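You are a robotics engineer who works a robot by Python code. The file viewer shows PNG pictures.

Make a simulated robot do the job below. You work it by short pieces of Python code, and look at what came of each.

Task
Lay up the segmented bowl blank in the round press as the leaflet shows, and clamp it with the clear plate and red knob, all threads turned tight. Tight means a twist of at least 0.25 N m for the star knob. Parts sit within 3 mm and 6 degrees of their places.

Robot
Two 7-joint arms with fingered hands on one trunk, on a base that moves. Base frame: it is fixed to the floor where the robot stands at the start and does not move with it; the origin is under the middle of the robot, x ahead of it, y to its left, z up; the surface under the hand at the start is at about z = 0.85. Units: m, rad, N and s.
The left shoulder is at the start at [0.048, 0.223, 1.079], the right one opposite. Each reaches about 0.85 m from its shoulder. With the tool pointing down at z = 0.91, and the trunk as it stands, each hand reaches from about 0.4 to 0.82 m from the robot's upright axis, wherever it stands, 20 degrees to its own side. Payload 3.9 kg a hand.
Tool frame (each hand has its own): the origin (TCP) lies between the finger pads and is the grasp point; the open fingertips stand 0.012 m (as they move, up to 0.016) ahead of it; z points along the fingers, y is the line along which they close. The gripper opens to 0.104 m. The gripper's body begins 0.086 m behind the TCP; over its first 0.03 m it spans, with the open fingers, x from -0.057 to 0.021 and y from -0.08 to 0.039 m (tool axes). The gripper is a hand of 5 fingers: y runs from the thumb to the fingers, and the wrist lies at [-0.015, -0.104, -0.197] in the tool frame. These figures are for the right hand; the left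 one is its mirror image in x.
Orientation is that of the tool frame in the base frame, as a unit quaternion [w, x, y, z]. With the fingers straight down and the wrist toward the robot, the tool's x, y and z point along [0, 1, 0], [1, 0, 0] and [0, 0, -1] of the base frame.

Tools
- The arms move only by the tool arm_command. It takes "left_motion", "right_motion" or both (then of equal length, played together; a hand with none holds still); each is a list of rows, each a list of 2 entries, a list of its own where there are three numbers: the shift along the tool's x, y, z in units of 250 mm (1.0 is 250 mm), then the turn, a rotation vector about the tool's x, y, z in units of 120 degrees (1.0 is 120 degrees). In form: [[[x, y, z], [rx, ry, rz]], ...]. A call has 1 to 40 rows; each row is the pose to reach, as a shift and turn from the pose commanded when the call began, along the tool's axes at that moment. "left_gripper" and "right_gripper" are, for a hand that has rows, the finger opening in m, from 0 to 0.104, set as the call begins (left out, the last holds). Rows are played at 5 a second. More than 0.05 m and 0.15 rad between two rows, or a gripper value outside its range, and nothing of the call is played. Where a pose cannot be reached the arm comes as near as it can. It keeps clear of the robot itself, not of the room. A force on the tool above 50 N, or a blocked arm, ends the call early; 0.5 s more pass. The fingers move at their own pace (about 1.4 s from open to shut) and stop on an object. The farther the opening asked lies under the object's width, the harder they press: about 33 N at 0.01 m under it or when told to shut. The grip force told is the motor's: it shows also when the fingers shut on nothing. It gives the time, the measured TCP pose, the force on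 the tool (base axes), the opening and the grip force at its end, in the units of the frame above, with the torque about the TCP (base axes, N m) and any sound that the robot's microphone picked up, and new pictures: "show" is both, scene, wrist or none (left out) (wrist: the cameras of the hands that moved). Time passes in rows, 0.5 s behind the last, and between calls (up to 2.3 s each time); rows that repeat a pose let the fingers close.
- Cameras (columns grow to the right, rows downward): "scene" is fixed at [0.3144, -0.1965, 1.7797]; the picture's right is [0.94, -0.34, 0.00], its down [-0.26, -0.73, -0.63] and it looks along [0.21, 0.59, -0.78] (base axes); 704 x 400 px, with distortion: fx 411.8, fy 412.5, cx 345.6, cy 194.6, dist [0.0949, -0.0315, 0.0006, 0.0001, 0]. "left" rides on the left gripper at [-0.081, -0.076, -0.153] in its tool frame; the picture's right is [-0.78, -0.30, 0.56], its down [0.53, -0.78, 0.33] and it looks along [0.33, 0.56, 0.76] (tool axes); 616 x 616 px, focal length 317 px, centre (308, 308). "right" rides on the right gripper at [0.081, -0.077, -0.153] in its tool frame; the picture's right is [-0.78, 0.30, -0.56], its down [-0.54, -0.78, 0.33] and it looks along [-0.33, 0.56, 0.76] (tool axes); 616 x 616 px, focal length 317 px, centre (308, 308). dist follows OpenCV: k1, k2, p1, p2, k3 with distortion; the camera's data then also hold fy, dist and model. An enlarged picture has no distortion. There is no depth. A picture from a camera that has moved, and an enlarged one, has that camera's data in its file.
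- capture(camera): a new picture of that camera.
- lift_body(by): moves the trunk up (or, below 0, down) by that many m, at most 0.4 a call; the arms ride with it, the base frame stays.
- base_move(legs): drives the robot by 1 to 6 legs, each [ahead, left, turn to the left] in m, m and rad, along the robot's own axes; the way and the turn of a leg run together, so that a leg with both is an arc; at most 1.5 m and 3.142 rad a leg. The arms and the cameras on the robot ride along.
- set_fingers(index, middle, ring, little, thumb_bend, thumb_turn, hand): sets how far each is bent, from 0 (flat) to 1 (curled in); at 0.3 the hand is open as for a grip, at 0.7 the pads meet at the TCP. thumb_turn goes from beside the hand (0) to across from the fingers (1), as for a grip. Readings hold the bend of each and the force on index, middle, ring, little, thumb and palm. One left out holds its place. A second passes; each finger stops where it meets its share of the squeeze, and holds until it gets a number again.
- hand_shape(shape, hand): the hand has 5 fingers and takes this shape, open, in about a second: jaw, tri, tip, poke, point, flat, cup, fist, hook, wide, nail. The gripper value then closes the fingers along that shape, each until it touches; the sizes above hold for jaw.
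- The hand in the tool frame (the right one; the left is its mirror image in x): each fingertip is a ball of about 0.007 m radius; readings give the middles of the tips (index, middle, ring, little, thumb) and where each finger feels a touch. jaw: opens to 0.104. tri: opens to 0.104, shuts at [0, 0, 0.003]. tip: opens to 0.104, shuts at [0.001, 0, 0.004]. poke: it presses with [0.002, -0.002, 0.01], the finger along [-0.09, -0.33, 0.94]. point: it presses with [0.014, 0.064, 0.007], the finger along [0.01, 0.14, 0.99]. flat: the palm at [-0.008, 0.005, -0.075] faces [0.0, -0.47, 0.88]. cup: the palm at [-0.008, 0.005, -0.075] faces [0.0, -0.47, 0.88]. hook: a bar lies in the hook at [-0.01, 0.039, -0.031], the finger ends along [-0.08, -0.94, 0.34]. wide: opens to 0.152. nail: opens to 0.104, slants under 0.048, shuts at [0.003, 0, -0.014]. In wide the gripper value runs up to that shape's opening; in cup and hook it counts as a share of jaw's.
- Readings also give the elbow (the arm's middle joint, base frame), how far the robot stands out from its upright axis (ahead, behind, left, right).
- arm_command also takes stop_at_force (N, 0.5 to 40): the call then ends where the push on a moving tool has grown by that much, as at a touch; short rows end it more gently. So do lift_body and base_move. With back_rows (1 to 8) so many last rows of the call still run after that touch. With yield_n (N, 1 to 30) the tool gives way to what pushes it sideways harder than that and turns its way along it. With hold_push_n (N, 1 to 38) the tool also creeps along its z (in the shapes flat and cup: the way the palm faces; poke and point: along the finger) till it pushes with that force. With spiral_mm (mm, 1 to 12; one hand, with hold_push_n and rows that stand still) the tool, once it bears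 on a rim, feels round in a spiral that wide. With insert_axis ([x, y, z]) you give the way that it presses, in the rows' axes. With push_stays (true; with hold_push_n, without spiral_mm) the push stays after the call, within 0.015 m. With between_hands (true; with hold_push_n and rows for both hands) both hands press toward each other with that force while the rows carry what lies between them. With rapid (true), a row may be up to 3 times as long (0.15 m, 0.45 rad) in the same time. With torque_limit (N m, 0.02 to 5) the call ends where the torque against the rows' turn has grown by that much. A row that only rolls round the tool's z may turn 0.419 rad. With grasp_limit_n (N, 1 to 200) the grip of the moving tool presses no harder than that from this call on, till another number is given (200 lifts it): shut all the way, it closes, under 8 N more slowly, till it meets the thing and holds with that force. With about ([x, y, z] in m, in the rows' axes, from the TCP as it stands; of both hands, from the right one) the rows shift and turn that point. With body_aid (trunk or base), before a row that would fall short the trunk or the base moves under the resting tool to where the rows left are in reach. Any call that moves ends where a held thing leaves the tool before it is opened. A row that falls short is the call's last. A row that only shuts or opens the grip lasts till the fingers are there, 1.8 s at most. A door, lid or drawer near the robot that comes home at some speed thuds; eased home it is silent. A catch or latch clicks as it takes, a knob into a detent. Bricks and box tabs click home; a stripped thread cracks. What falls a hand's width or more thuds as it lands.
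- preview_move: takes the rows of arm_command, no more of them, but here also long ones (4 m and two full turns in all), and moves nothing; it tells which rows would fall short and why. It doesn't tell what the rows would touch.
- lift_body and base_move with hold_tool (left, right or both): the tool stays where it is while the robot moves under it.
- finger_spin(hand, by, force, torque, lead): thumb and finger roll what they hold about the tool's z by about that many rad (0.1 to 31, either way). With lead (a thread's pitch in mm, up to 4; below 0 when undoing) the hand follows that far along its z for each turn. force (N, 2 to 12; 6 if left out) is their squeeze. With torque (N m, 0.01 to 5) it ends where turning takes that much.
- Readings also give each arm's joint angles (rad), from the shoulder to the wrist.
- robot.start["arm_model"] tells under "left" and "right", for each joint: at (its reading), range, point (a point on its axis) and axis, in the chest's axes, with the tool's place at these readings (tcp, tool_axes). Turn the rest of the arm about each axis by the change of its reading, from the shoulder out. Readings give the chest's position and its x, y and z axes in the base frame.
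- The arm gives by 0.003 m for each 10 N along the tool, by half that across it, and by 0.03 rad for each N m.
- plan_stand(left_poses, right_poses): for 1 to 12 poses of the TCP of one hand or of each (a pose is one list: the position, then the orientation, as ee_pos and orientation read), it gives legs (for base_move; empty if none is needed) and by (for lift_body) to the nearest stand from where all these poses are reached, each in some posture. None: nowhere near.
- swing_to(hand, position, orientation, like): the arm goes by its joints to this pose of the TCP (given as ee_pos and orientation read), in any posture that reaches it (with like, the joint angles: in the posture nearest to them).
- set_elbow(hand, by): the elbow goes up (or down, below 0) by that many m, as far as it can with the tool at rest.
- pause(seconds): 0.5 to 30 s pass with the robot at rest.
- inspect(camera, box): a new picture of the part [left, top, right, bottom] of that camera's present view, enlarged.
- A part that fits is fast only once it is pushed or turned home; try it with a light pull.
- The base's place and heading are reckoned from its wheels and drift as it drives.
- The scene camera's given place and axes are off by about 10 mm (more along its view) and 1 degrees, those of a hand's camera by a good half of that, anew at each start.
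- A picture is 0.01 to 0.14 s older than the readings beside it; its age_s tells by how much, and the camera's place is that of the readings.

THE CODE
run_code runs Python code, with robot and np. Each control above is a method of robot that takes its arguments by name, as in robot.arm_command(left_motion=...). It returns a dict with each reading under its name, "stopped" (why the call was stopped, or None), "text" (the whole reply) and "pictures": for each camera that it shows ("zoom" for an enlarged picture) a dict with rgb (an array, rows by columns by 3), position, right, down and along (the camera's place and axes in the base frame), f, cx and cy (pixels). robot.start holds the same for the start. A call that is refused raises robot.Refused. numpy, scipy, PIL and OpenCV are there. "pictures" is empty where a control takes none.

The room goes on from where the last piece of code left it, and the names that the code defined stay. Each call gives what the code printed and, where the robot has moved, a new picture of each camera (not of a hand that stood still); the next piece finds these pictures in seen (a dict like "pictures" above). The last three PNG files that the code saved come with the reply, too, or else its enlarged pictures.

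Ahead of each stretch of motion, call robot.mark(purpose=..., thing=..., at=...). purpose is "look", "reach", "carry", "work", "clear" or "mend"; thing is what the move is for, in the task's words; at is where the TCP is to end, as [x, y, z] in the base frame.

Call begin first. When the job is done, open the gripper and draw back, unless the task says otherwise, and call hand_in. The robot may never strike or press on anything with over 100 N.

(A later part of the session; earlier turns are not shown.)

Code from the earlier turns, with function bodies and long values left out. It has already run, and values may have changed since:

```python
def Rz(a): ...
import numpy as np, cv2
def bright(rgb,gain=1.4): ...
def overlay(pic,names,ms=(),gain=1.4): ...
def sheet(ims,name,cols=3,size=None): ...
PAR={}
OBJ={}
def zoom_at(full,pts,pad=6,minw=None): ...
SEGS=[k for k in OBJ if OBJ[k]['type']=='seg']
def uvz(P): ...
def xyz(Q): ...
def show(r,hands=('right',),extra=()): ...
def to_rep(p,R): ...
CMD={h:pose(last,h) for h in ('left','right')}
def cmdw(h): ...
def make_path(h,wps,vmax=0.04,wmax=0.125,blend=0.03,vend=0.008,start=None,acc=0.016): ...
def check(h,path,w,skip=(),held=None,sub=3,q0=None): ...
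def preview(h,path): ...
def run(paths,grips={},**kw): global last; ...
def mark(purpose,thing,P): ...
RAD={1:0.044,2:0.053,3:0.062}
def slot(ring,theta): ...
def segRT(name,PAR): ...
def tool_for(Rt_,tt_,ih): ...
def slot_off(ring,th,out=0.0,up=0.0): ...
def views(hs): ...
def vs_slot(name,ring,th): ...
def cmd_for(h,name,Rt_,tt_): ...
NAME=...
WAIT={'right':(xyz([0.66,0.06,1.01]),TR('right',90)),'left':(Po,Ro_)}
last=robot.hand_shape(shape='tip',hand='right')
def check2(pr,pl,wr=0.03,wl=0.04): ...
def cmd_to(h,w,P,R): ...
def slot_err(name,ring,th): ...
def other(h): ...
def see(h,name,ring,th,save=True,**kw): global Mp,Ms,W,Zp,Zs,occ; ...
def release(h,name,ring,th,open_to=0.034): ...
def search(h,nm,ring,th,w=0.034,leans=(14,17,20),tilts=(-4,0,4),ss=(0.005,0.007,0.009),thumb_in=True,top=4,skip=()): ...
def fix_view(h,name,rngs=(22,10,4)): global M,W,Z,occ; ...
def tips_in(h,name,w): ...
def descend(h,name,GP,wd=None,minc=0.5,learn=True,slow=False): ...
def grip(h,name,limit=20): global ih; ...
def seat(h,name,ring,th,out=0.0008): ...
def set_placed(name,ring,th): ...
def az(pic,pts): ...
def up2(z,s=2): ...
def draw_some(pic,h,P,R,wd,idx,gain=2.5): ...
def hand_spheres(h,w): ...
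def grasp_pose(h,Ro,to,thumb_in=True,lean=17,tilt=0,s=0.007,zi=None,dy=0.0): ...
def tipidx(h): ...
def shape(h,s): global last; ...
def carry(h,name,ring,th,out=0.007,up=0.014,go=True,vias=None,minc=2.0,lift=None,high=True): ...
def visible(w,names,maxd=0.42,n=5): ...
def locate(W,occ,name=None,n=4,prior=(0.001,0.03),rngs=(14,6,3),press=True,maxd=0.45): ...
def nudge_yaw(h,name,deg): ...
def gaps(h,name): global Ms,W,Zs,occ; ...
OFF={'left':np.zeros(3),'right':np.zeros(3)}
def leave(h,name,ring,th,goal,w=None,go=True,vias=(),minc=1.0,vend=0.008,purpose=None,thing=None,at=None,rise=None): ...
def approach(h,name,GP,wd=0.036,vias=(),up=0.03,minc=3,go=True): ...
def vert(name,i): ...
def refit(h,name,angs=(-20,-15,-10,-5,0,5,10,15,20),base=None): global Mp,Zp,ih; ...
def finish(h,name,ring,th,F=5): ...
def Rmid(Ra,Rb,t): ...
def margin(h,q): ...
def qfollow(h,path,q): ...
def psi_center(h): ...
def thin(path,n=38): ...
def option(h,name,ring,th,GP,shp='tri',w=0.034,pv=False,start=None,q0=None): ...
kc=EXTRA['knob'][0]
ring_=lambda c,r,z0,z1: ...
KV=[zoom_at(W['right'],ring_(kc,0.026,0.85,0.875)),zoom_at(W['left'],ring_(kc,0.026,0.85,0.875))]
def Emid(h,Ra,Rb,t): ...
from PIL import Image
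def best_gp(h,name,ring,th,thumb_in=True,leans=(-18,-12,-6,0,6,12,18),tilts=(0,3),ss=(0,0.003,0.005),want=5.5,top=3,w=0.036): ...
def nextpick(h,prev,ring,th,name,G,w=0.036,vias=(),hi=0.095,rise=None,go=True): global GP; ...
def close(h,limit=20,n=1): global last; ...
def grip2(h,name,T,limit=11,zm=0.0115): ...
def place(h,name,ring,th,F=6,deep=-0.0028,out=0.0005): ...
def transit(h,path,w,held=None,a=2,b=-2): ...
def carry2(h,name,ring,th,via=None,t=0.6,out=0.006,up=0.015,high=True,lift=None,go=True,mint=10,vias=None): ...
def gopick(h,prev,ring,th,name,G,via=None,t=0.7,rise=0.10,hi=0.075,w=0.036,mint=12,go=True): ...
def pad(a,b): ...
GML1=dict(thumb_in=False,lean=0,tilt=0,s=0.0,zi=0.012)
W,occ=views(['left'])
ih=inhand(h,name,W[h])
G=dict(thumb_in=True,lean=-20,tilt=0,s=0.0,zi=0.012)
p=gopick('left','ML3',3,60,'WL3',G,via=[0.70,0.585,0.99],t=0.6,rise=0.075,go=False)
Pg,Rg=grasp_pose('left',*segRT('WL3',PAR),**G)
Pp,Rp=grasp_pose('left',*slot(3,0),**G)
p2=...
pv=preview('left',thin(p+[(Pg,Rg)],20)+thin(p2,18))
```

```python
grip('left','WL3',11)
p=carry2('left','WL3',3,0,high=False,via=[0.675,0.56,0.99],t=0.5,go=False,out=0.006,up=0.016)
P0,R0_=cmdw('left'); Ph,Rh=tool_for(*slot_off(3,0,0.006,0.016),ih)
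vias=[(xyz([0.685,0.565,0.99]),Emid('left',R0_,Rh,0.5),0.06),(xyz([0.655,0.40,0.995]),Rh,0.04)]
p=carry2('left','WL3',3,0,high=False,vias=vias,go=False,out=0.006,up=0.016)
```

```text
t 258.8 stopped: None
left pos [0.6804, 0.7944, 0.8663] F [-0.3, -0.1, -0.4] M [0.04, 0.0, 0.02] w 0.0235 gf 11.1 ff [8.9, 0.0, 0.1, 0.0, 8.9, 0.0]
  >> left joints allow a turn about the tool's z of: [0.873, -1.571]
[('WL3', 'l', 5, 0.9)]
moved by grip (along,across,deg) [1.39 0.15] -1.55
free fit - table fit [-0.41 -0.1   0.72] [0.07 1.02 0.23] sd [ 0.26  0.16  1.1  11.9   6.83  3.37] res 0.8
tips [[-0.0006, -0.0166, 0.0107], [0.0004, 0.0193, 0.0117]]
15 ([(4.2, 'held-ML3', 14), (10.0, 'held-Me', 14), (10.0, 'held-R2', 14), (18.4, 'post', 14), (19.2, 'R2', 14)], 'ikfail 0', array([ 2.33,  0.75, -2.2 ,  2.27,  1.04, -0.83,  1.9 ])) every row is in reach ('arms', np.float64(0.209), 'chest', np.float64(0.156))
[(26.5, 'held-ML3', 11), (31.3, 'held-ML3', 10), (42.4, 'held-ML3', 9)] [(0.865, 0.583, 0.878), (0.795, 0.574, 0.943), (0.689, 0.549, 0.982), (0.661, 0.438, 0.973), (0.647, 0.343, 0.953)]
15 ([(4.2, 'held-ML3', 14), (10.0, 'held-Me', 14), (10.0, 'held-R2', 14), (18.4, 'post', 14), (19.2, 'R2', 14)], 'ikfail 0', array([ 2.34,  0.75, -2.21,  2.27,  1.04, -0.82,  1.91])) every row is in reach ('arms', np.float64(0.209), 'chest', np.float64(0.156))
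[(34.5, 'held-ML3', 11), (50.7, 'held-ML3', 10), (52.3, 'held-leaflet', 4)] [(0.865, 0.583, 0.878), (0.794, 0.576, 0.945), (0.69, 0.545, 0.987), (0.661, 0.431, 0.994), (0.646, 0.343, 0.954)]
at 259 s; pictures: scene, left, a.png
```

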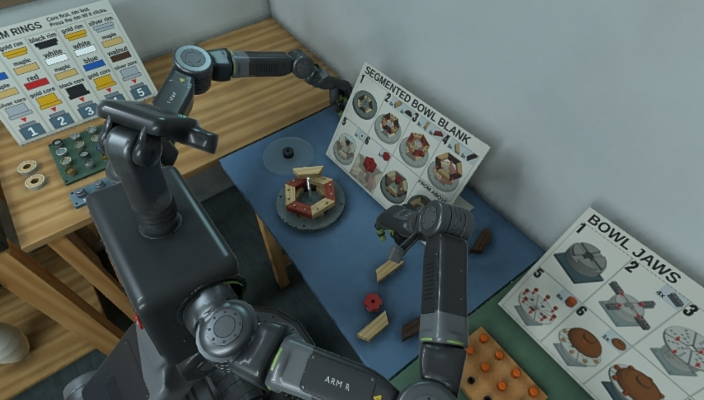

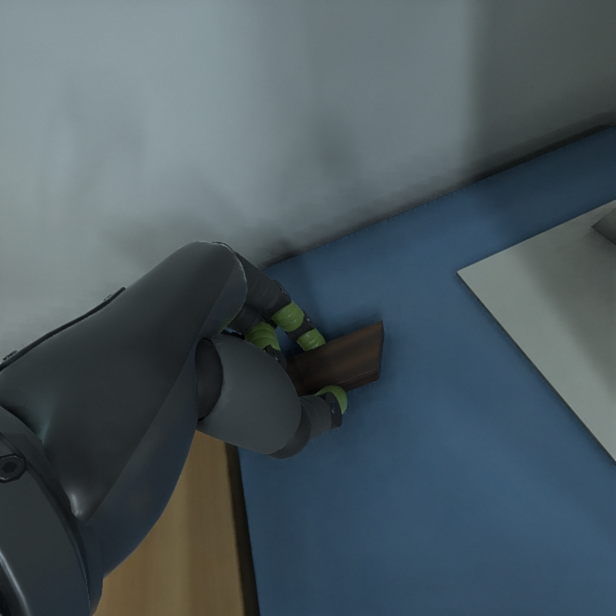

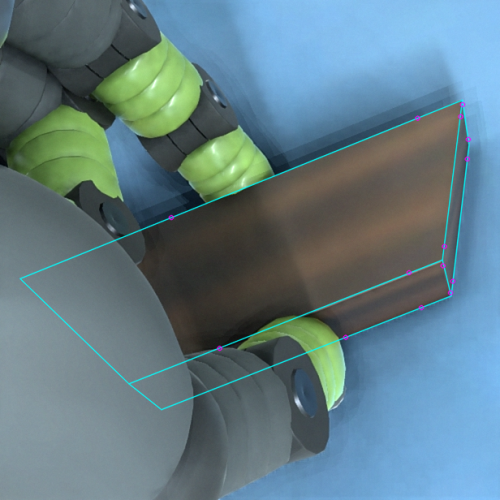

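```python
e,a=carry2('left','WL3',3,0,high=False,vias=vias,out=0.006,up=0.016)
```

```text
15 ([(4.2, 'held-ML3', 14), (10.0, 'held-Me', 14), (10.0, 'held-R2', 14), (18.4, 'post', 14), (19.2, 'R2', 14)], 'ikfail 0', array([ 2.34,  0.75, -2.21,  2.27,  1.04, -0.82,  1.91])) every row is in reach ('arms', np.float64(0.209), 'chest', np.float64(0.156))
[(34.5, 'held-ML3', 11), (50.7, 'held-ML3', 10), (52.3, 'held-leaflet', 4)] [(0.865, 0.583, 0.878), (0.794, 0.576, 0.945), (0.69, 0.545, 0.987), (0.661, 0.431, 0.994), (0.646, 0.343, 0.954)]
15 ([(4.2, 'held-ML3', 14), (10.0, 'held-Me', 14), (10.0, 'held-R2', 14), (18.4, 'post', 14), (19.2, 'R2', 14)], 'ikfail 0', array([ 2.34,  0.75, -2.21,  2.27,  1.04, -0.82,  1.91])) every row is in reach ('arms', np.float64(0.209), 'chest', np.float64(0.156))
t 262.5 stopped: None
left pos [0.5264, 0.4994, 0.9354] F [0.6, 0.0, 0.7] M [0.0, 0.04, -0.01] w 0.0235 gf 11.9 ff [9.0, 0.0, 0.1, 0.0, 9.0, 0.0]
   joint angles [2.231, 0.794, -2.075, 2.267, 1.051, -0.922, 1.836]
  >> left joints allow a turn about the tool's z of: [0.698, -2.443]
lines {'left': 17, 'right': 34} maxres 2.4 shots [[-0.2, -0.6, -1.3, -0.8, 0.4, -1.6], [-3.0, -1.0, 0.8, 0.9, 0.0, -0.4]]
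[('WL3', 'l', 7, 2.2), ('WL3', 'r', 8, 3.9)]
inhand change [  0.5  -0.6  -0.8  -8.3  -4.3 -37.6] sd [0.08 0.1  0.2  4.95 2.77 1.93]
>> along 0.07 out 6.12 up 15.65 mm; roll 0.41 pitch 0.65 yaw 2.10 deg
at 262 s; pictures: scene, left, a.png
```

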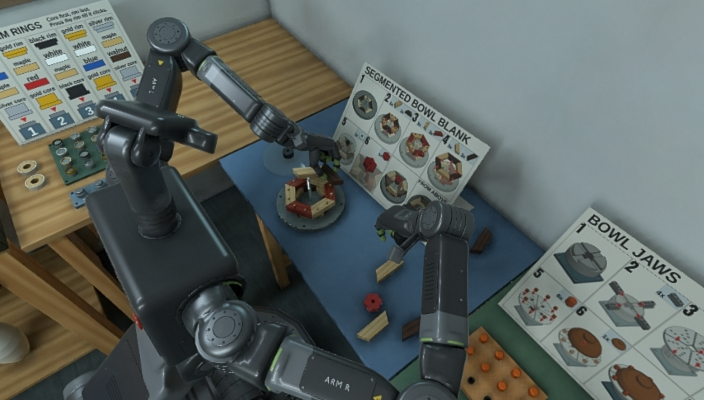

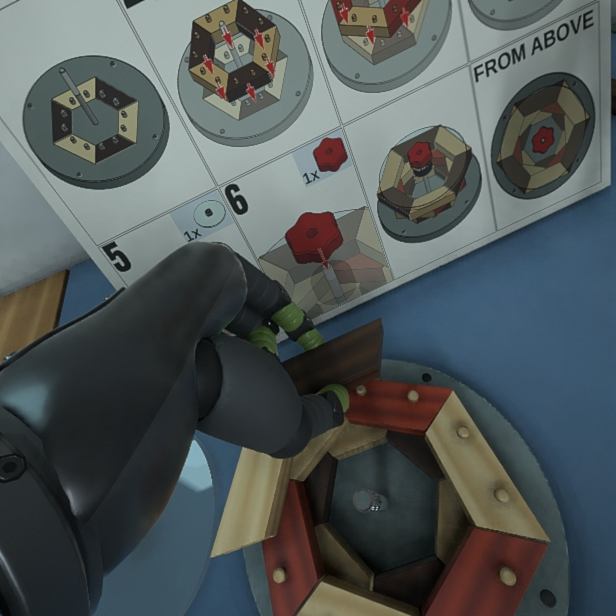

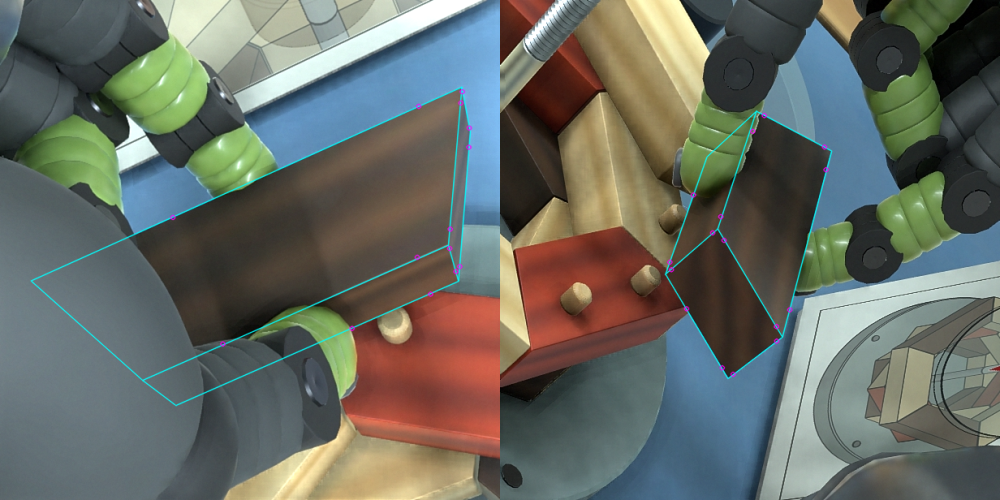

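```python
e,a=place('left','WL3',3,0,out=0.0006)
```

```text
t 264.4 stopped: None
left pos [0.5217, 0.4983, 0.9185] F [0.4, -0.2, 3.2] M [-0.02, 0.07, 0.03] w 0.0233 gf 11.1 ff [9.4, 0.0, 0.0, 0.0, 9.8, 0.0]
  >> left joints allow a turn about the tool's z of: [0.698, -2.443]
lines {'left': 17, 'right': 34} maxres 2.3 shots [[0.3, 0.2, -0.7, -0.6, 0.3, -0.5], [-2.9, 0.2, 0.1, 0.6, -0.6, -0.2]]
[('WL3', 'l', 4, 0.9), ('WL3', 'r', 7, 1.3)]
inhand change [-0.7 -0.  -0.9 -0.5  0.6 25.9] sd [0.11 0.11 0.19 5.49 3.12 2.16]
>> along 0.50 out 0.79 up 0.77 mm; roll 0.19 pitch -0.93 yaw -1.02 deg
t 265.2 stopped: None
left pos [0.5225, 0.4999, 0.9179] F [0.4, -0.6, 6.9] M [-0.03, 0.02, -0.05] w 0.0235 gf 10.8 ff [10.4, 0.0, 0.1, 0.0, 10.4, 0.0]
  >> left joints allow a turn about the tool's z of: [0.698, -2.443]
lines {'left': 22, 'right': 36} maxres 3.0 shots [[-0.9, 0.1, -0.9, 0.5, -0.5, -2.7], [-3.6, 0.4, 0.3, 0.7, -0.6, -0.2]]
[('WL3', 'l', 4, 1.8), ('WL3', 'r', 8, 1.5)]
inhand change [ -0.3  -0.6  -1.8 -32.8 -11.7   3.2] sd [0.11 0.11 0.18 5.31 3.01 1.98]
>> along 0.49 out 0.71 up 1.34 mm; roll 1.40 pitch -2.02 yaw -0.32 deg
at 265 s; pictures: scene, left, a.png
```

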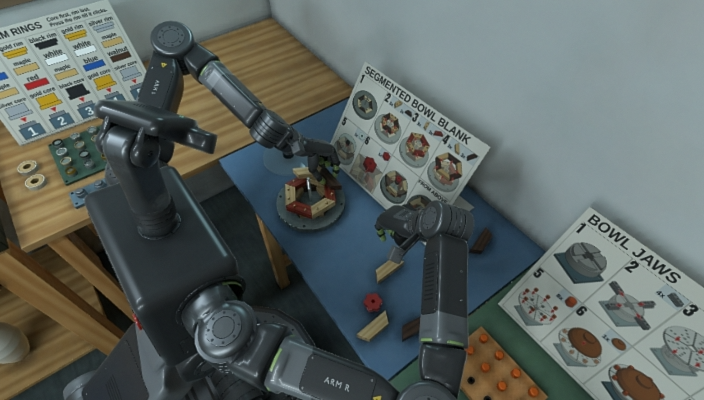

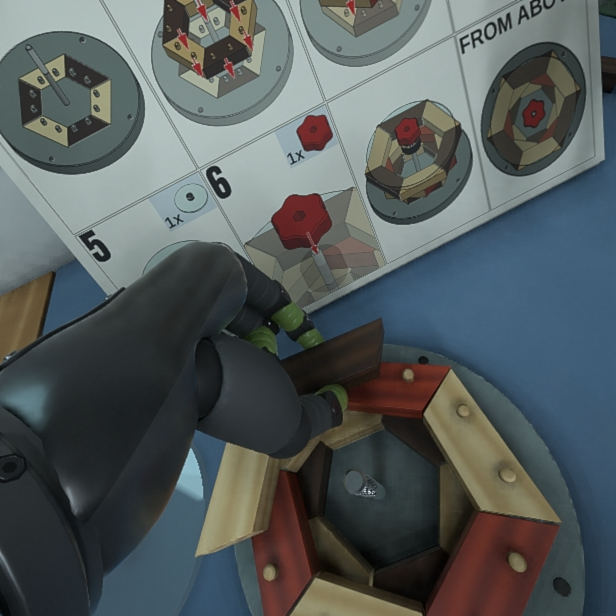

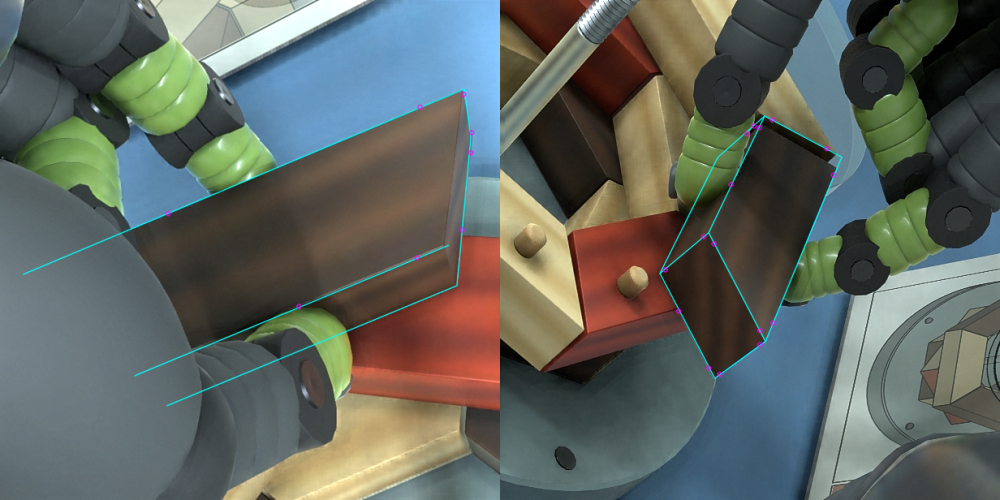

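```python
Ro,to=slot(3,0)
pts=np.array([to+Ro@[x,y,z] for x in (-0.045,0.045) for y in (-0.015,0.015) for z in (-0.018,0.02)])
z1=zoom_at(W['right'],pts); z2=zoom_at(W['left'],pts)
sheet([bright(z1['rgb'],2) if False else np.clip(z1['rgb']*1.8,0,255).astype(np.uint8),np.clip(z2['rgb']*1.8,0,255).astype(np.uint8)],'a.png',2,size=900)
```

```text
at 265 s; pictures: a.png
```

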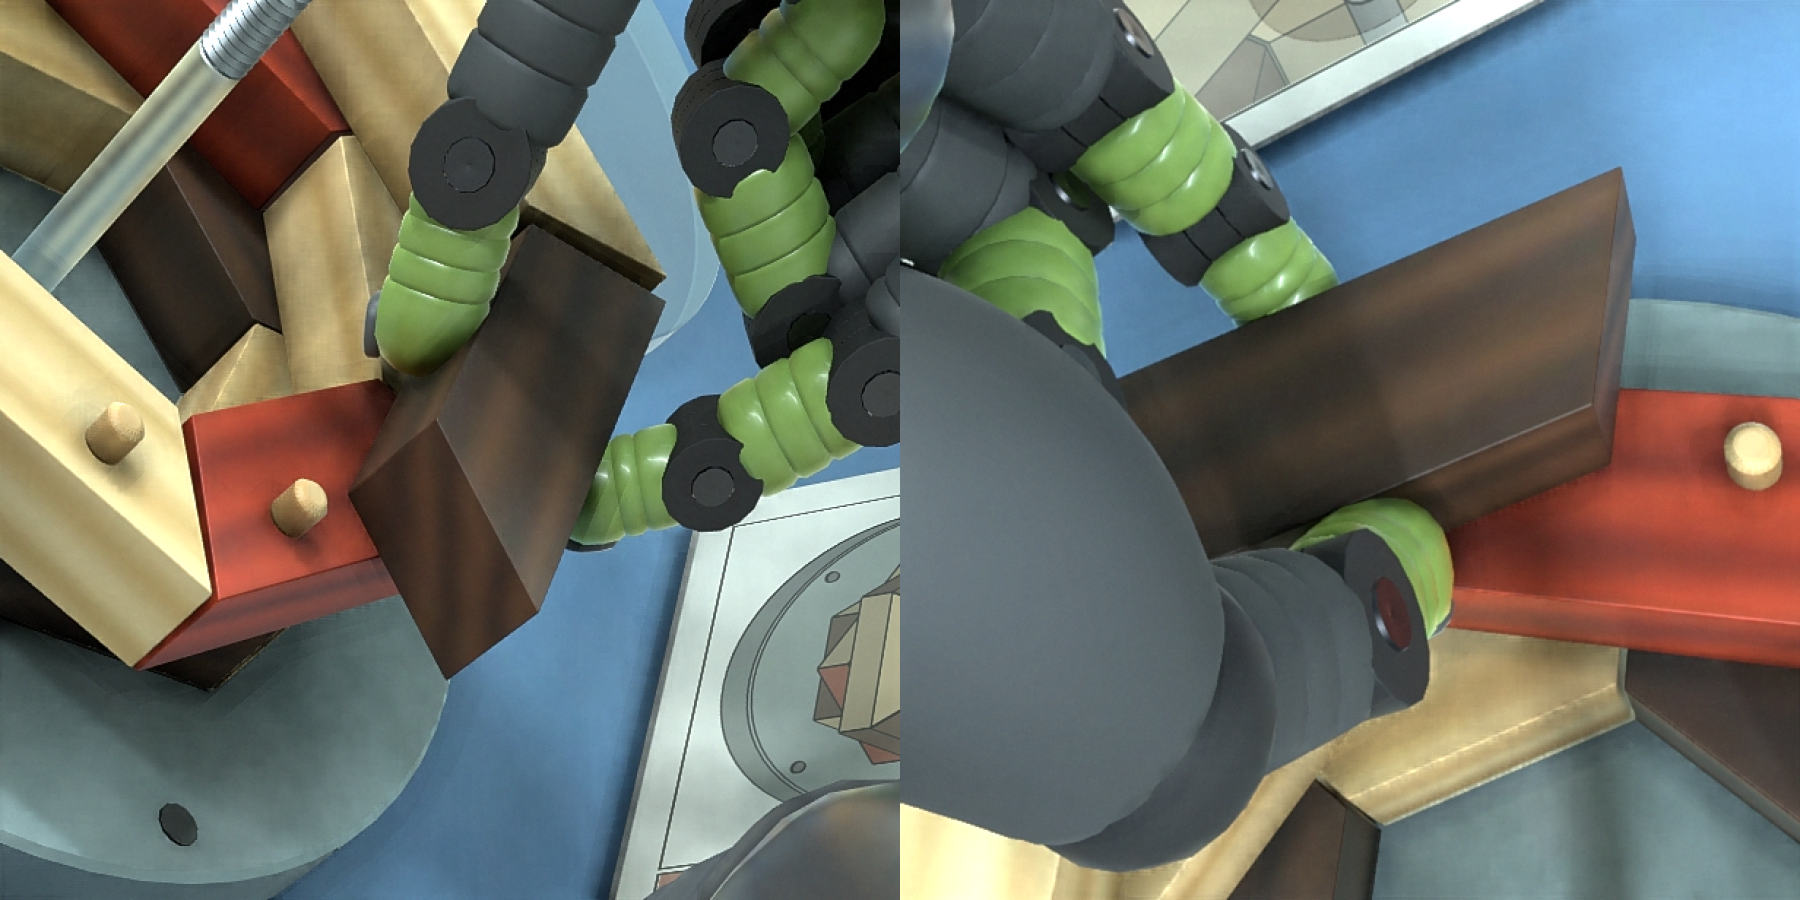

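```python
release('left','WL3',3,0,0.034); g,T=gaps('left','WL3')
for nm in ['ML3','WL3','Me','R2','R1']: print(nm, vs_slot(nm,*OBJ[nm]['slot']))
z1=zoom_at(W['right'],pts); z2=zoom_at(W['left'],pts)
sheet([overlay(z1,['WL3','ML3'],(),1.8),overlay(z2,['WL3','ML3'],(),1.8)],'a.png',2,size=900)
```

```text
t 267.3 stopped: None
left pos [0.5223, 0.5001, 0.9186] F [0.3, 0.4, -0.3] M [0.01, -0.01, -0.02] w 0.0353 gf 0.1 ff [0.0, 0.0, 0.1, 0.1, 0.0, 0.0]
  >> left joints allow a turn about the tool's z of: [0.698, -2.443]
lines {'left': 20, 'right': 39} maxres 2.9 shots [[0.1, -1.7, -1.0, -0.1, 0.8, -1.9], [-2.6, 0.1, 0.1, 0.6, -0.7, -0.3]]
gaps mm [5.8 1.8] clear [(4.9, 'Me'), (5.2, 'R2'), (11.0, 'ML3')] along 0.60 out 0.95 up 0.00 mm; roll 0.00 pitch 0.00 yaw -0.98 deg
ML3 along -0.18 out 1.36 up 0.00 mm; roll 0.00 pitch 0.00 yaw 0.58 deg
WL3 along 0.60 out 0.95 up 0.00 mm; roll 0.00 pitch 0.00 yaw -0.98 deg
Me along 0.35 out 1.04 up 0.00 mm; roll 0.00 pitch 0.00 yaw 0.43 deg
R2 along 0.43 out 0.28 up 0.00 mm; roll 0.00 pitch 0.00 yaw 0.52 deg
R1 along -0.20 out 0.87 up 0.00 mm; roll 0.00 pitch 0.00 yaw -0.46 deg
at 267 s; pictures: scene, left, a.png
```

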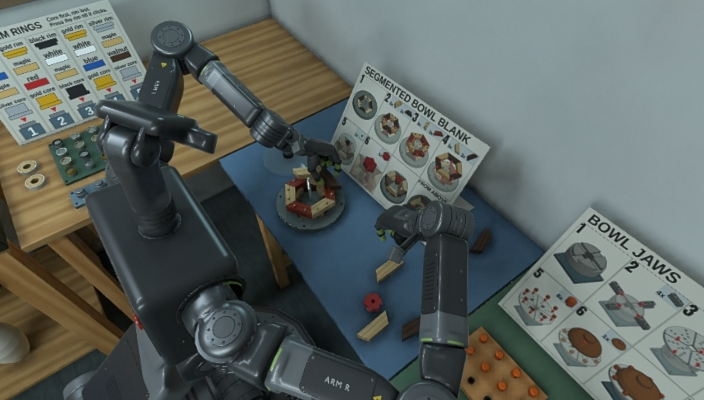

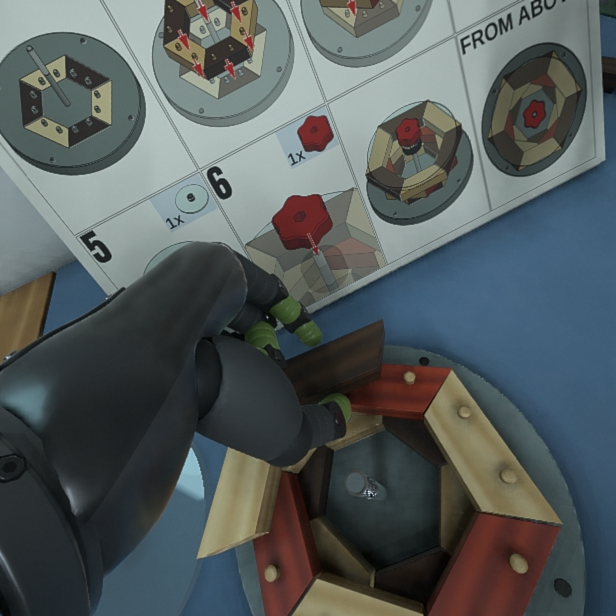

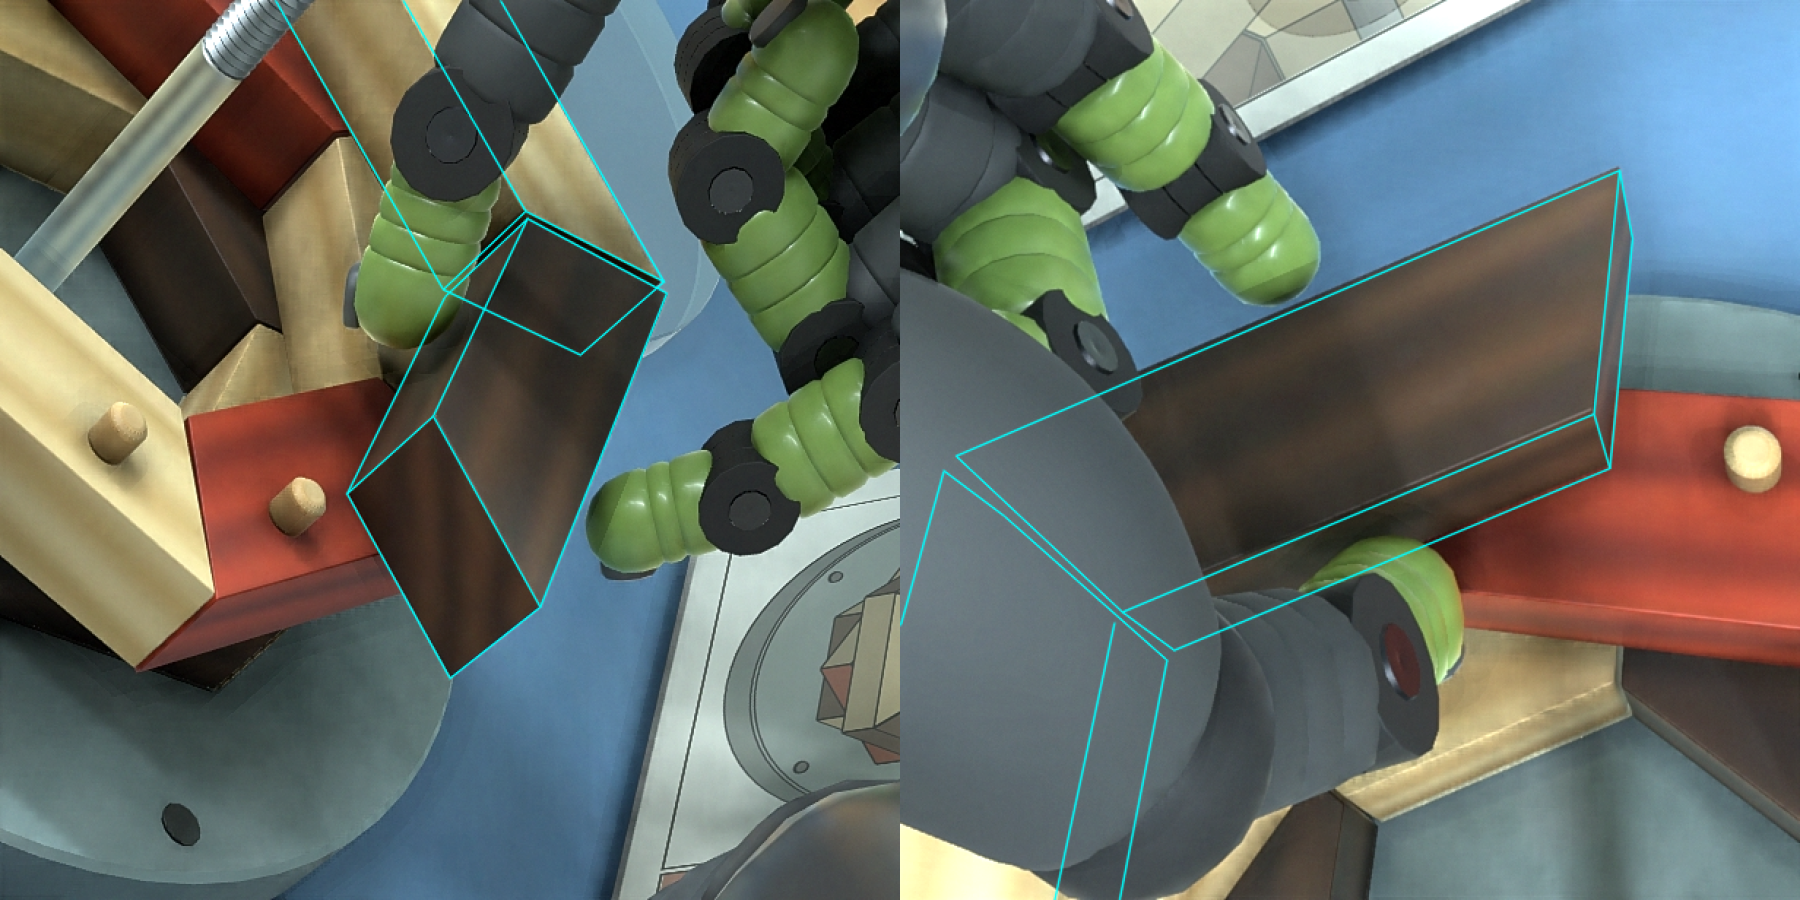

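```python
GT=[None]
def leave(h,name,ring,th,goal,w=None,go=True,vias=(),minc=1.0,vend=0.008,purpose=None,thing=None,at=None,rise=None):
    P,R=cmdw(h); Ro=slot(ring,th)[0]; o=-Ro[:,1]; w0=last[h+'_grip_width']
    dy=-(T[0,1]+T[-1,1])/2; dy=float(np.clip(dy,-0.002,0.002)); c=Ro[:,1]*dy
    a=P+[0,0,0.028]+c*1.5; b=P+0.022*o; b[2]=max(PAR['press'][3]+0.094+0.03,a[2]+0.02) if rise is None else P[2]+rise
    path=make_path(h,[(a,R,0.008),(b,R,0.025)]+list(vias)+list(goal),vend=vend,acc=0.013)
    path=[(P+c*0.8+[0,0,0.003],R)]+path if abs(dy)>0.0012 else path
    sv=CMD[h]; CMD[h]=to_rep(P+OFF[h],R)
    ck=check(h,[(p+OFF[h],q) for p,q in path],max(w0,w or 0),skip=('press',)); CMD[h]=sv; pv=preview(h,path)
    still=[cmdw(other(h))]*len(path); c2=check2(*((path,still) if h=='right' else (still,path))); print(len(path),ck,pv,c2[:4])
    if go:
        assert ck[0][0][0]>minc and pv.startswith('every') and c2[1]>0.02
        mark(purpose or 'clear',thing or NAME[name],goal[-1][0] if at is None else at); r=run({h:path},{} if w is None else {h:w}); show(r,(h,),extra=('joint angles',))
    return path
print(T.round(4))
pl=leave('left','WL3',3,0,goal=[WAIT['left']],w=0.036,go=False,rise=0.08)
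print(transit('left',pl,0.036),[tuple(uvz(P).round(3).tolist()) for P,R in pl[::2]])
GP=GML1; Pg,Rg=grasp_pose('right',*segRT('ML1',PAR),**GP)
pr=make_path('right',[(Pg+[0,0,0.03],Rg)],vend=0.005,acc=0.01)
pr,pl=pad(pr,pl); c2=check2(pr,pl); print(c2[:6],check('right',pr,0.036))
```

```text
[[-0.0006 -0.0258  0.0106]
 [ 0.0005  0.0218  0.0101]]
19 ([(3.9, 'WL3', 0), (6.1, 'Me', 0), (6.5, 'R2', 0), (11.7, 'ML3', 0), (12.4, 'post', 0)], 'ikfail 0', array([ 2.1 ,  1.06, -1.79,  1.3 ,  2.36, -1.59, -1.29])) every row is in reach ('arms', np.float64(0.209), 'chest', np.float64(0.153))
[(14.2, 'post', 2), (44.0, 'post', 3), (60.5, 'post', 4)] [(0.631, 0.341, 0.916), (0.634, 0.341, 0.95), (0.656, 0.362, 0.995), (0.658, 0.401, 0.997), (0.661, 0.44, 1.0), (0.663, 0.478, 1.002), (0.665, 0.517, 1.005), (0.667, 0.556, 1.007), (0.669, 0.587, 1.009), (0.67, 0.6, 1.01)]
('arms', np.float64(0.21), 'chest', np.float64(0.153), 'ikfail', 0) ([(20.0, 'ML1', 5), (34.9, 'table', 5), (50.3, 'ML2', 5), (62.3, 'knob', 5), (90.3, 'R2', 5)], 'ikfail 0', array([ 1.63,  1.09, -1.46,  1.88,  2.04, -1.2 , -0.89]))
at 267 s; pictures: scene
```

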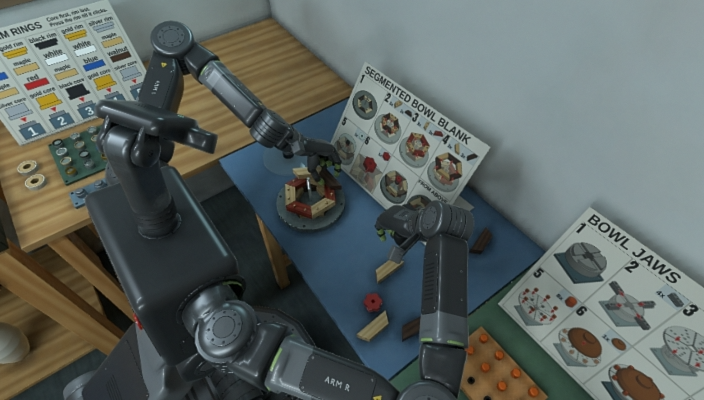

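```python
mark('reach',NAME['ML1'],Pg); r=run({'right':pr,'left':pl},{'right':0.036,'left':0.036}); show(r,('right','left'))
T=descend('right','ML1',GP)
```

```text
t 272.2 stopped: None
right pos [0.5753, 0.2158, 0.8962] F [0.7, 0.1, -0.1] M [0.02, 0.04, -0.02] w 0.0364 gf 0.0 ff [0.0, 0.0, 0.1, 0.0, 0.0, 0.1]
left pos [0.489, 0.7566, 1.0112] F [-0.9, -0.5, 0.1] M [-0.01, 0.01, 0.02] w 0.0363 gf 0.1 ff [0.0, 0.0, 0.0, 0.0, 0.0, 0.0]
  >> left joints allow a turn about the tool's z of: [1.222, -4.189]
  >> right joints allow a turn about the tool's z of: [3.316, -2.618]
[('ML1', 'r', 6, 0.4), ('Md', 'r', 5, 0.6)]
shot [-1.9 -1.1 -1.1  1.6 -0.5 -0.5]
corr [0.4 0.2 0.7] [(5.1, 'ML1'), (38.1, 'ML2'), (55.7, 'knob')]
t 274.0 stopped: None
right pos [0.5779, 0.2161, 0.8668] F [0.0, -0.2, 1.2] M [0.03, -0.04, 0.0] w 0.0364 gf 0.0 ff [0.1, 0.0, 0.0, 0.0, 0.0, 0.0]
  >> right joints allow a turn about the tool's z of: [3.142, -2.618]
[('ML1', 'r', 5, 0.6), ('Md', 'r', 5, 0.4), ('press', 'r', 2, 0.2)]
shot [-2.1 -0.2  0.9  0.5 -0.6 -0.7]
tips [[0.0005, 0.0249, 0.0106], [0.0006, -0.0256, 0.0123]] [(4.4, 'table'), (5.0, 'ML1'), (38.4, 'ML2')]
at 274 s; pictures: scene, right, left, a.png
```

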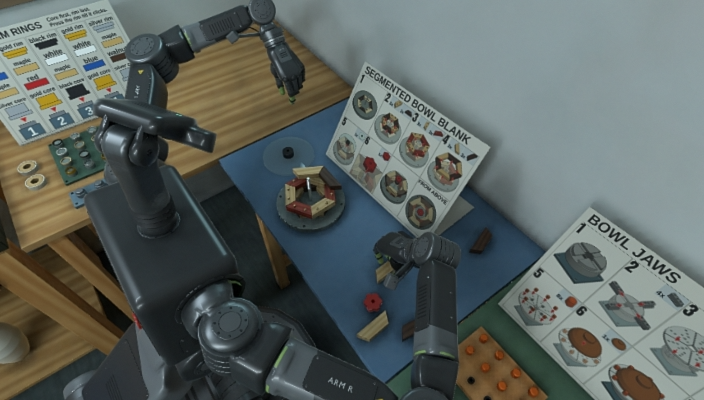

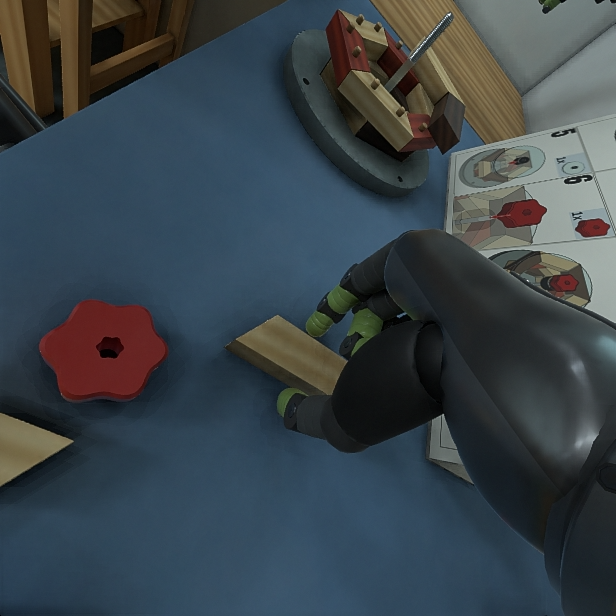

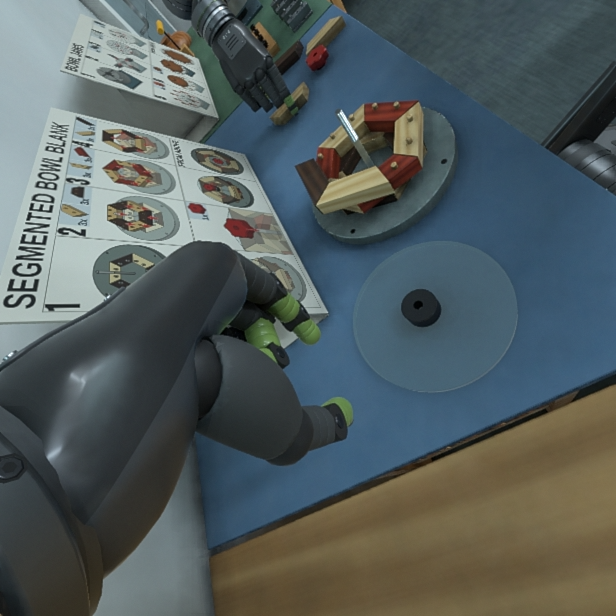

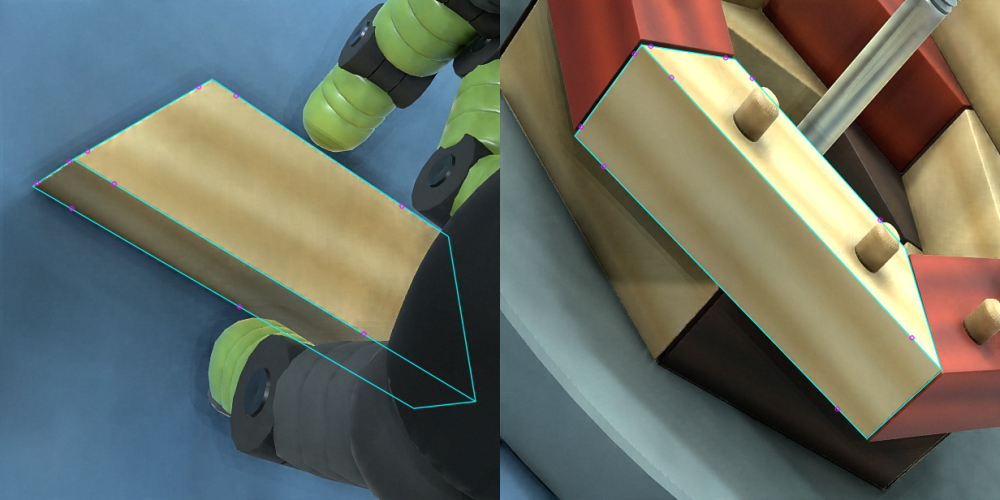

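```python
grip('right','ML1',11)
W,occ=views(['right','left']); Zs,Ms,_,_=locate(W,occ,None)
KV.append(zoom_at(W['right'],ring_(kc,0.026,0.85,0.875)))
Tt=(np.array(last['right_fingertips'])[tipidx('right')]-ih[1])@ih[0]; assert np.abs(Tt[:,0]).max()<0.006
e,a=carry2('right','ML1',3,-60,high=False,via=[0.612,0.19,0.975],t=0.7,out=0.006,up=0.016)
```

```text
t 275.1 stopped: None
right pos [0.5781, 0.216, 0.8668] F [-0.2, -0.4, -0.6] M [-0.05, 0.01, -0.02] w 0.0224 gf 10.8 ff [8.8, 0.0, 0.0, 0.1, 8.9, 0.0]
  >> right joints allow a turn about the tool's z of: [3.142, -2.618]
[('Md', 'r', 5, 0.7), ('Mb', 'r', 1, 0.7), ('W3', 'r', 2, 2.0), ('R3', 'r', 4, 0.8)]
[('ML1', 'r', 5, 0.9)]
moved by grip (along,across,deg) [-0.27  0.19] 0.25
free fit - table fit [-0.1   0.64 -0.75] [0.87 0.53 0.08] sd [ 0.34  0.21  1.09  9.96 14.    5.05] res 0.2
tips [[0.0005, 0.0165, 0.0107], [0.0001, -0.0189, 0.0132]]
lines {'right': 33, 'left': 29} maxres 3.8 shots [[-1.7, 1.4, 0.4, 0.3, -0.3, -1.1], [1.3, 0.1, 0.9, 0.6, 0.8, -1.0]]
11 ([(4.4, 'held-WL3', 10), (10.0, 'held-Md', 10), (10.0, 'held-R2', 10), (18.2, 'Md', 10), (19.1, 'R2', 10)], 'ikfail 0', array([ 1.69,  0.39, -1.43,  1.6 ,  2.06, -1.31, -0.9 ])) every row is in reach ('arms', np.float64(0.216), 'chest', np.float64(0.215))
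[(36.4, 'held-WL3', 7), (53.0, 'held-R2', 6), (62.1, 'held-R2', 5)] [(0.613, 0.055, 0.881), (0.613, 0.117, 0.944), (0.612, 0.222, 0.969), (0.607, 0.28, 0.94)]
11 ([(4.4, 'held-WL3', 10), (10.0, 'held-Md', 10), (10.0, 'held-R2', 10), (18.2, 'Md', 10), (19.1, 'R2', 10)], 'ikfail 0', array([ 1.69,  0.39, -1.43,  1.6 ,  2.06, -1.31, -0.9 ])) every row is in reach ('arms', np.float64(0.216), 'chest', np.float64(0.215))
t 277.9 stopped: None
right pos [0.5099, 0.4319, 0.935] F [0.6, -0.1, -0.6] M [0.0, 0.02, 0.0] w 0.0213 gf 11.3 ff [10.0, 0.0, 0.1, 0.1, 10.0, 0.1]
   joint angles [1.71, 0.4, -1.445, 1.609, 2.075, -1.292, -0.909]
  >> right joints allow a turn about the tool's z of: [3.84, -2.269]
lines {'right': 25, 'left': 31} maxres 5.4 shots [[0.8, -1.5, 1.0, -0.1, -0.0, -0.9], [1.7, 1.2, 0.6, 0.6, -0.9, -1.6]]
[('ML1', 'r', 5, 0.7), ('ML1', 'l', 8, 0.9)]
inhand change [  0.3   0.4   0.2 -27.2 -13.6 -12.3] sd [0.11 0.08 0.32 3.82 5.08 3.04]
>> along 1.09 out 6.99 up 15.19 mm; roll -1.89 pitch -0.21 yaw -0.19 deg
at 278 s; pictures: scene, right, a.png
```

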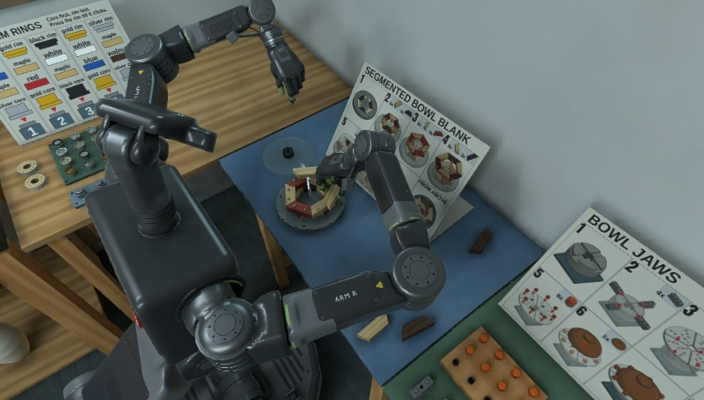

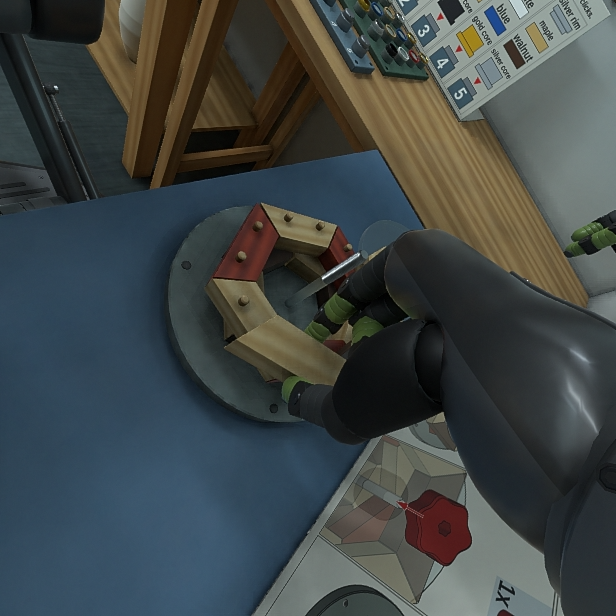

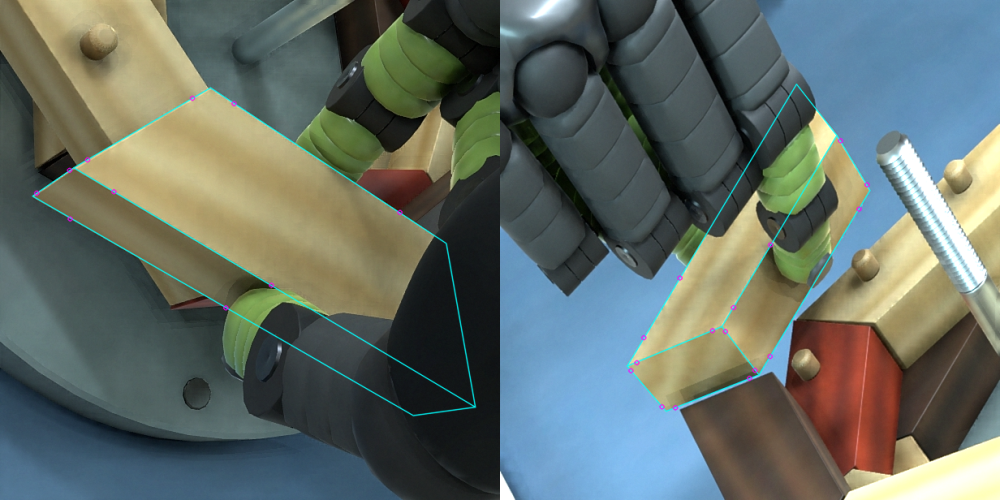

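```python
def place(h,name,ring,th,F=4.5,deep=-0.002,out=0.0003):
    e,a=slot_err(name,ring,th); assert e[2]>0.008 and abs(e[0])<0.005 and np.abs(a).max()<6,(e,a)
    P0,R0=cmdw(h); Pa,Ra=cmd_for(h,name,*slot_off(ring,th,out,0.0082)); Pb,Rb=cmd_for(h,name,*slot_off(ring,th,0,deep))
    n1=max(2,int(np.ceil(np.linalg.norm(Pa-P0)/0.0038)))
    path=[(P0+(Pa-P0)*t,Rmid(R0,Ra,t)) for t in np.arange(1,n1+1)/n1]+[(Pa+(Pb-Pa)*t,Rb) for t in (0.15,0.35,0.58,0.8,1.0)]
    r=run({h:path},stop_at_force=F); show(r,(h,)); return see(h,name,ring,th)
e,a=place('right','ML1',3,-60)
```

```text
t 279.8 stopped: stopped in row 7 (right hand): the force on the tool changed by as much as was asked; the commanded pose now lies on the row's line, as far along as the tool got
right pos [0.5049, 0.4369, 0.9246] F [-0.2, 0.0, 1.0] M [0.01, 0.04, -0.02] w 0.0213 gf 11.2 ff [10.3, 0.0, 0.1, 0.1, 10.5, 0.1]
  >> right joints allow a turn about the tool's z of: [3.84, -2.269]
  >> stopped in row 7 (right hand): the force on the tool changed by as much as was asked; the commanded pose now lies on the row's line, as far along as the tool got
lines {'right': 20, 'left': 31} maxres 4.7 shots [[0.5, -1.1, -0.4, 0.8, 0.4, 0.2], [1.8, 1.6, 0.6, 0.7, -1.1, -1.8]]
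[('ML1', 'r', 5, 0.8), ('ML1', 'l', 7, 3.0)]
inhand change [ 0.1 -0.2 -0.1  2.6 -5.2 -0.9] sd [0.12 0.08 0.33 3.97 5.21 2.97]
>> along -0.80 out -0.38 up 6.09 mm; roll -0.23 pitch 0.06 yaw 0.39 deg
at 280 s; pictures: scene, right, a.png
```

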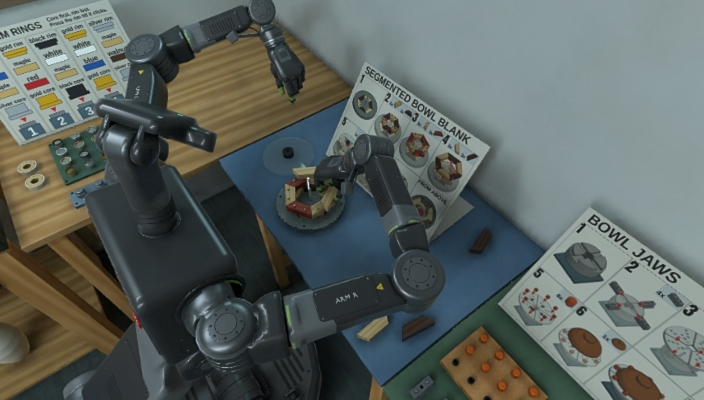

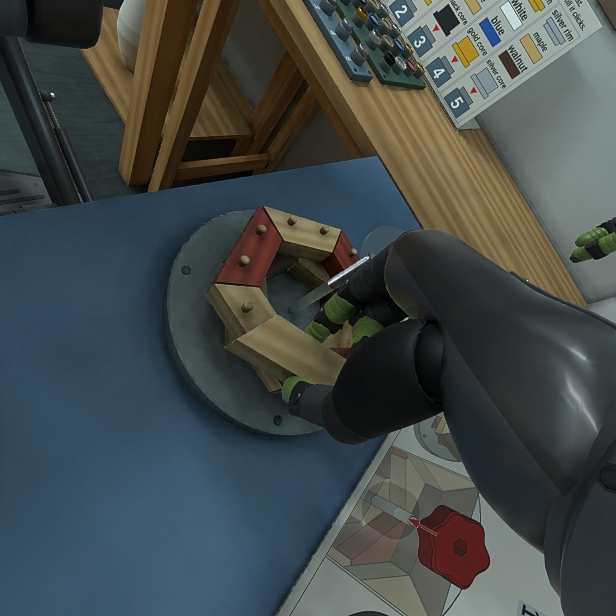

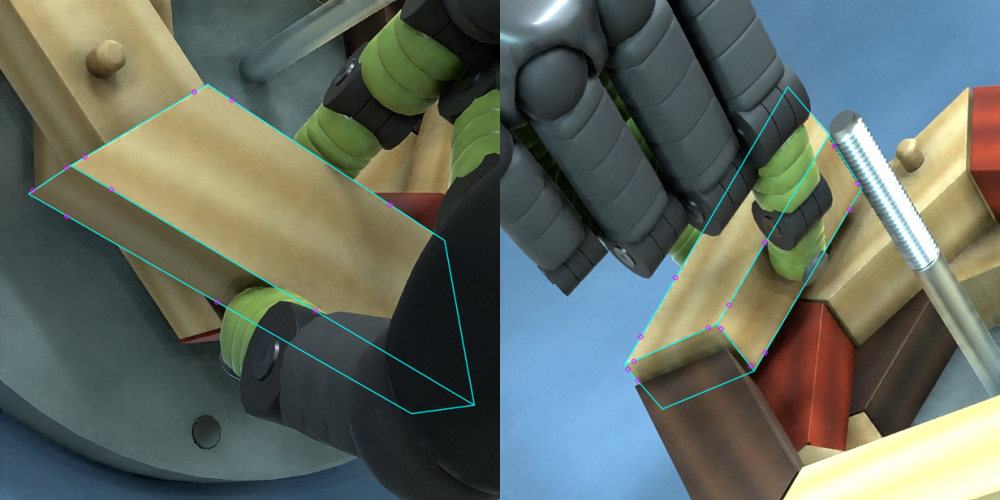

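```python
def peg_off(ring,th):
    Rs,ts=slot(ring,th); c=np.r_[PAR['press'][:2],0]; out=[]
    for sg in (-1,1):
        k=[n for n in SEGS if OBJ[n].get('slot') and OBJ[n].get('held') is None and OBJ[n]['slot'][0]==ring-1 and (OBJ[n]['slot'][1]-th-30*sg)%360==0][0]
        rr=(RAD[ring]+RAD[ring-1])/2/np.cos(np.radians(15)); ctr=ts+Rs[:,1]*RAD[ring]
        pn=ctr+Rz(np.radians(15*sg))@(-Rs[:,1])*rr
        Rn,tn=slot(*OBJ[k]['slot']); Ro,to=segRT(k,PAR); pa=to+Ro@(Rn.T@(pn-tn))
        out.append((k,(Rs.T@(pn-ts))[:2],(Rs.T@(pa-pn))[:2]))
    d=np.mean([o[2] for o in out],0); yaw=(out[1][2][1]-out[0][2][1])/(out[1][1][0]-out[0][1][0])
    print([(k,(n*1000).round(1).tolist(),(x*1000).round(2).tolist()) for k,n,x in out],'mean along,in',(d*1000).round(2),'yaw',round(np.degrees(yaw),2))
    return d,yaw
for nm in ['R2','Md']: print(nm, vs_slot(nm,*OBJ[nm]['slot']))
d,yw=peg_off(3,-60); print(slot_err('ML1',3,-60)); Rs,ts=slot(3,-60); print(Rs.T@(segRT('ML1',PAR)[1]-ts))
```

```text
R2 along 0.43 out 0.21 up 0.00 mm; roll 0.00 pitch 0.00 yaw 0.58 deg
Md along 0.59 out 0.13 up 0.00 mm; roll 0.00 pitch 0.00 yaw 2.44 deg
[('Md', [-15.4, 4.5], [0.93, 0.08]), ('R2', [15.4, 4.5], [0.6, -0.08])] mean along,in [ 0.76 -0.  ] yaw -0.29
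(array([-0.00079716, -0.00038199,  0.00609062]), array([-0.22690704,  0.05830753,  0.38944311]))
[-0.00079716  0.00038199  0.00609062]
at 280 s; pictures: none, as the robot has not moved
```

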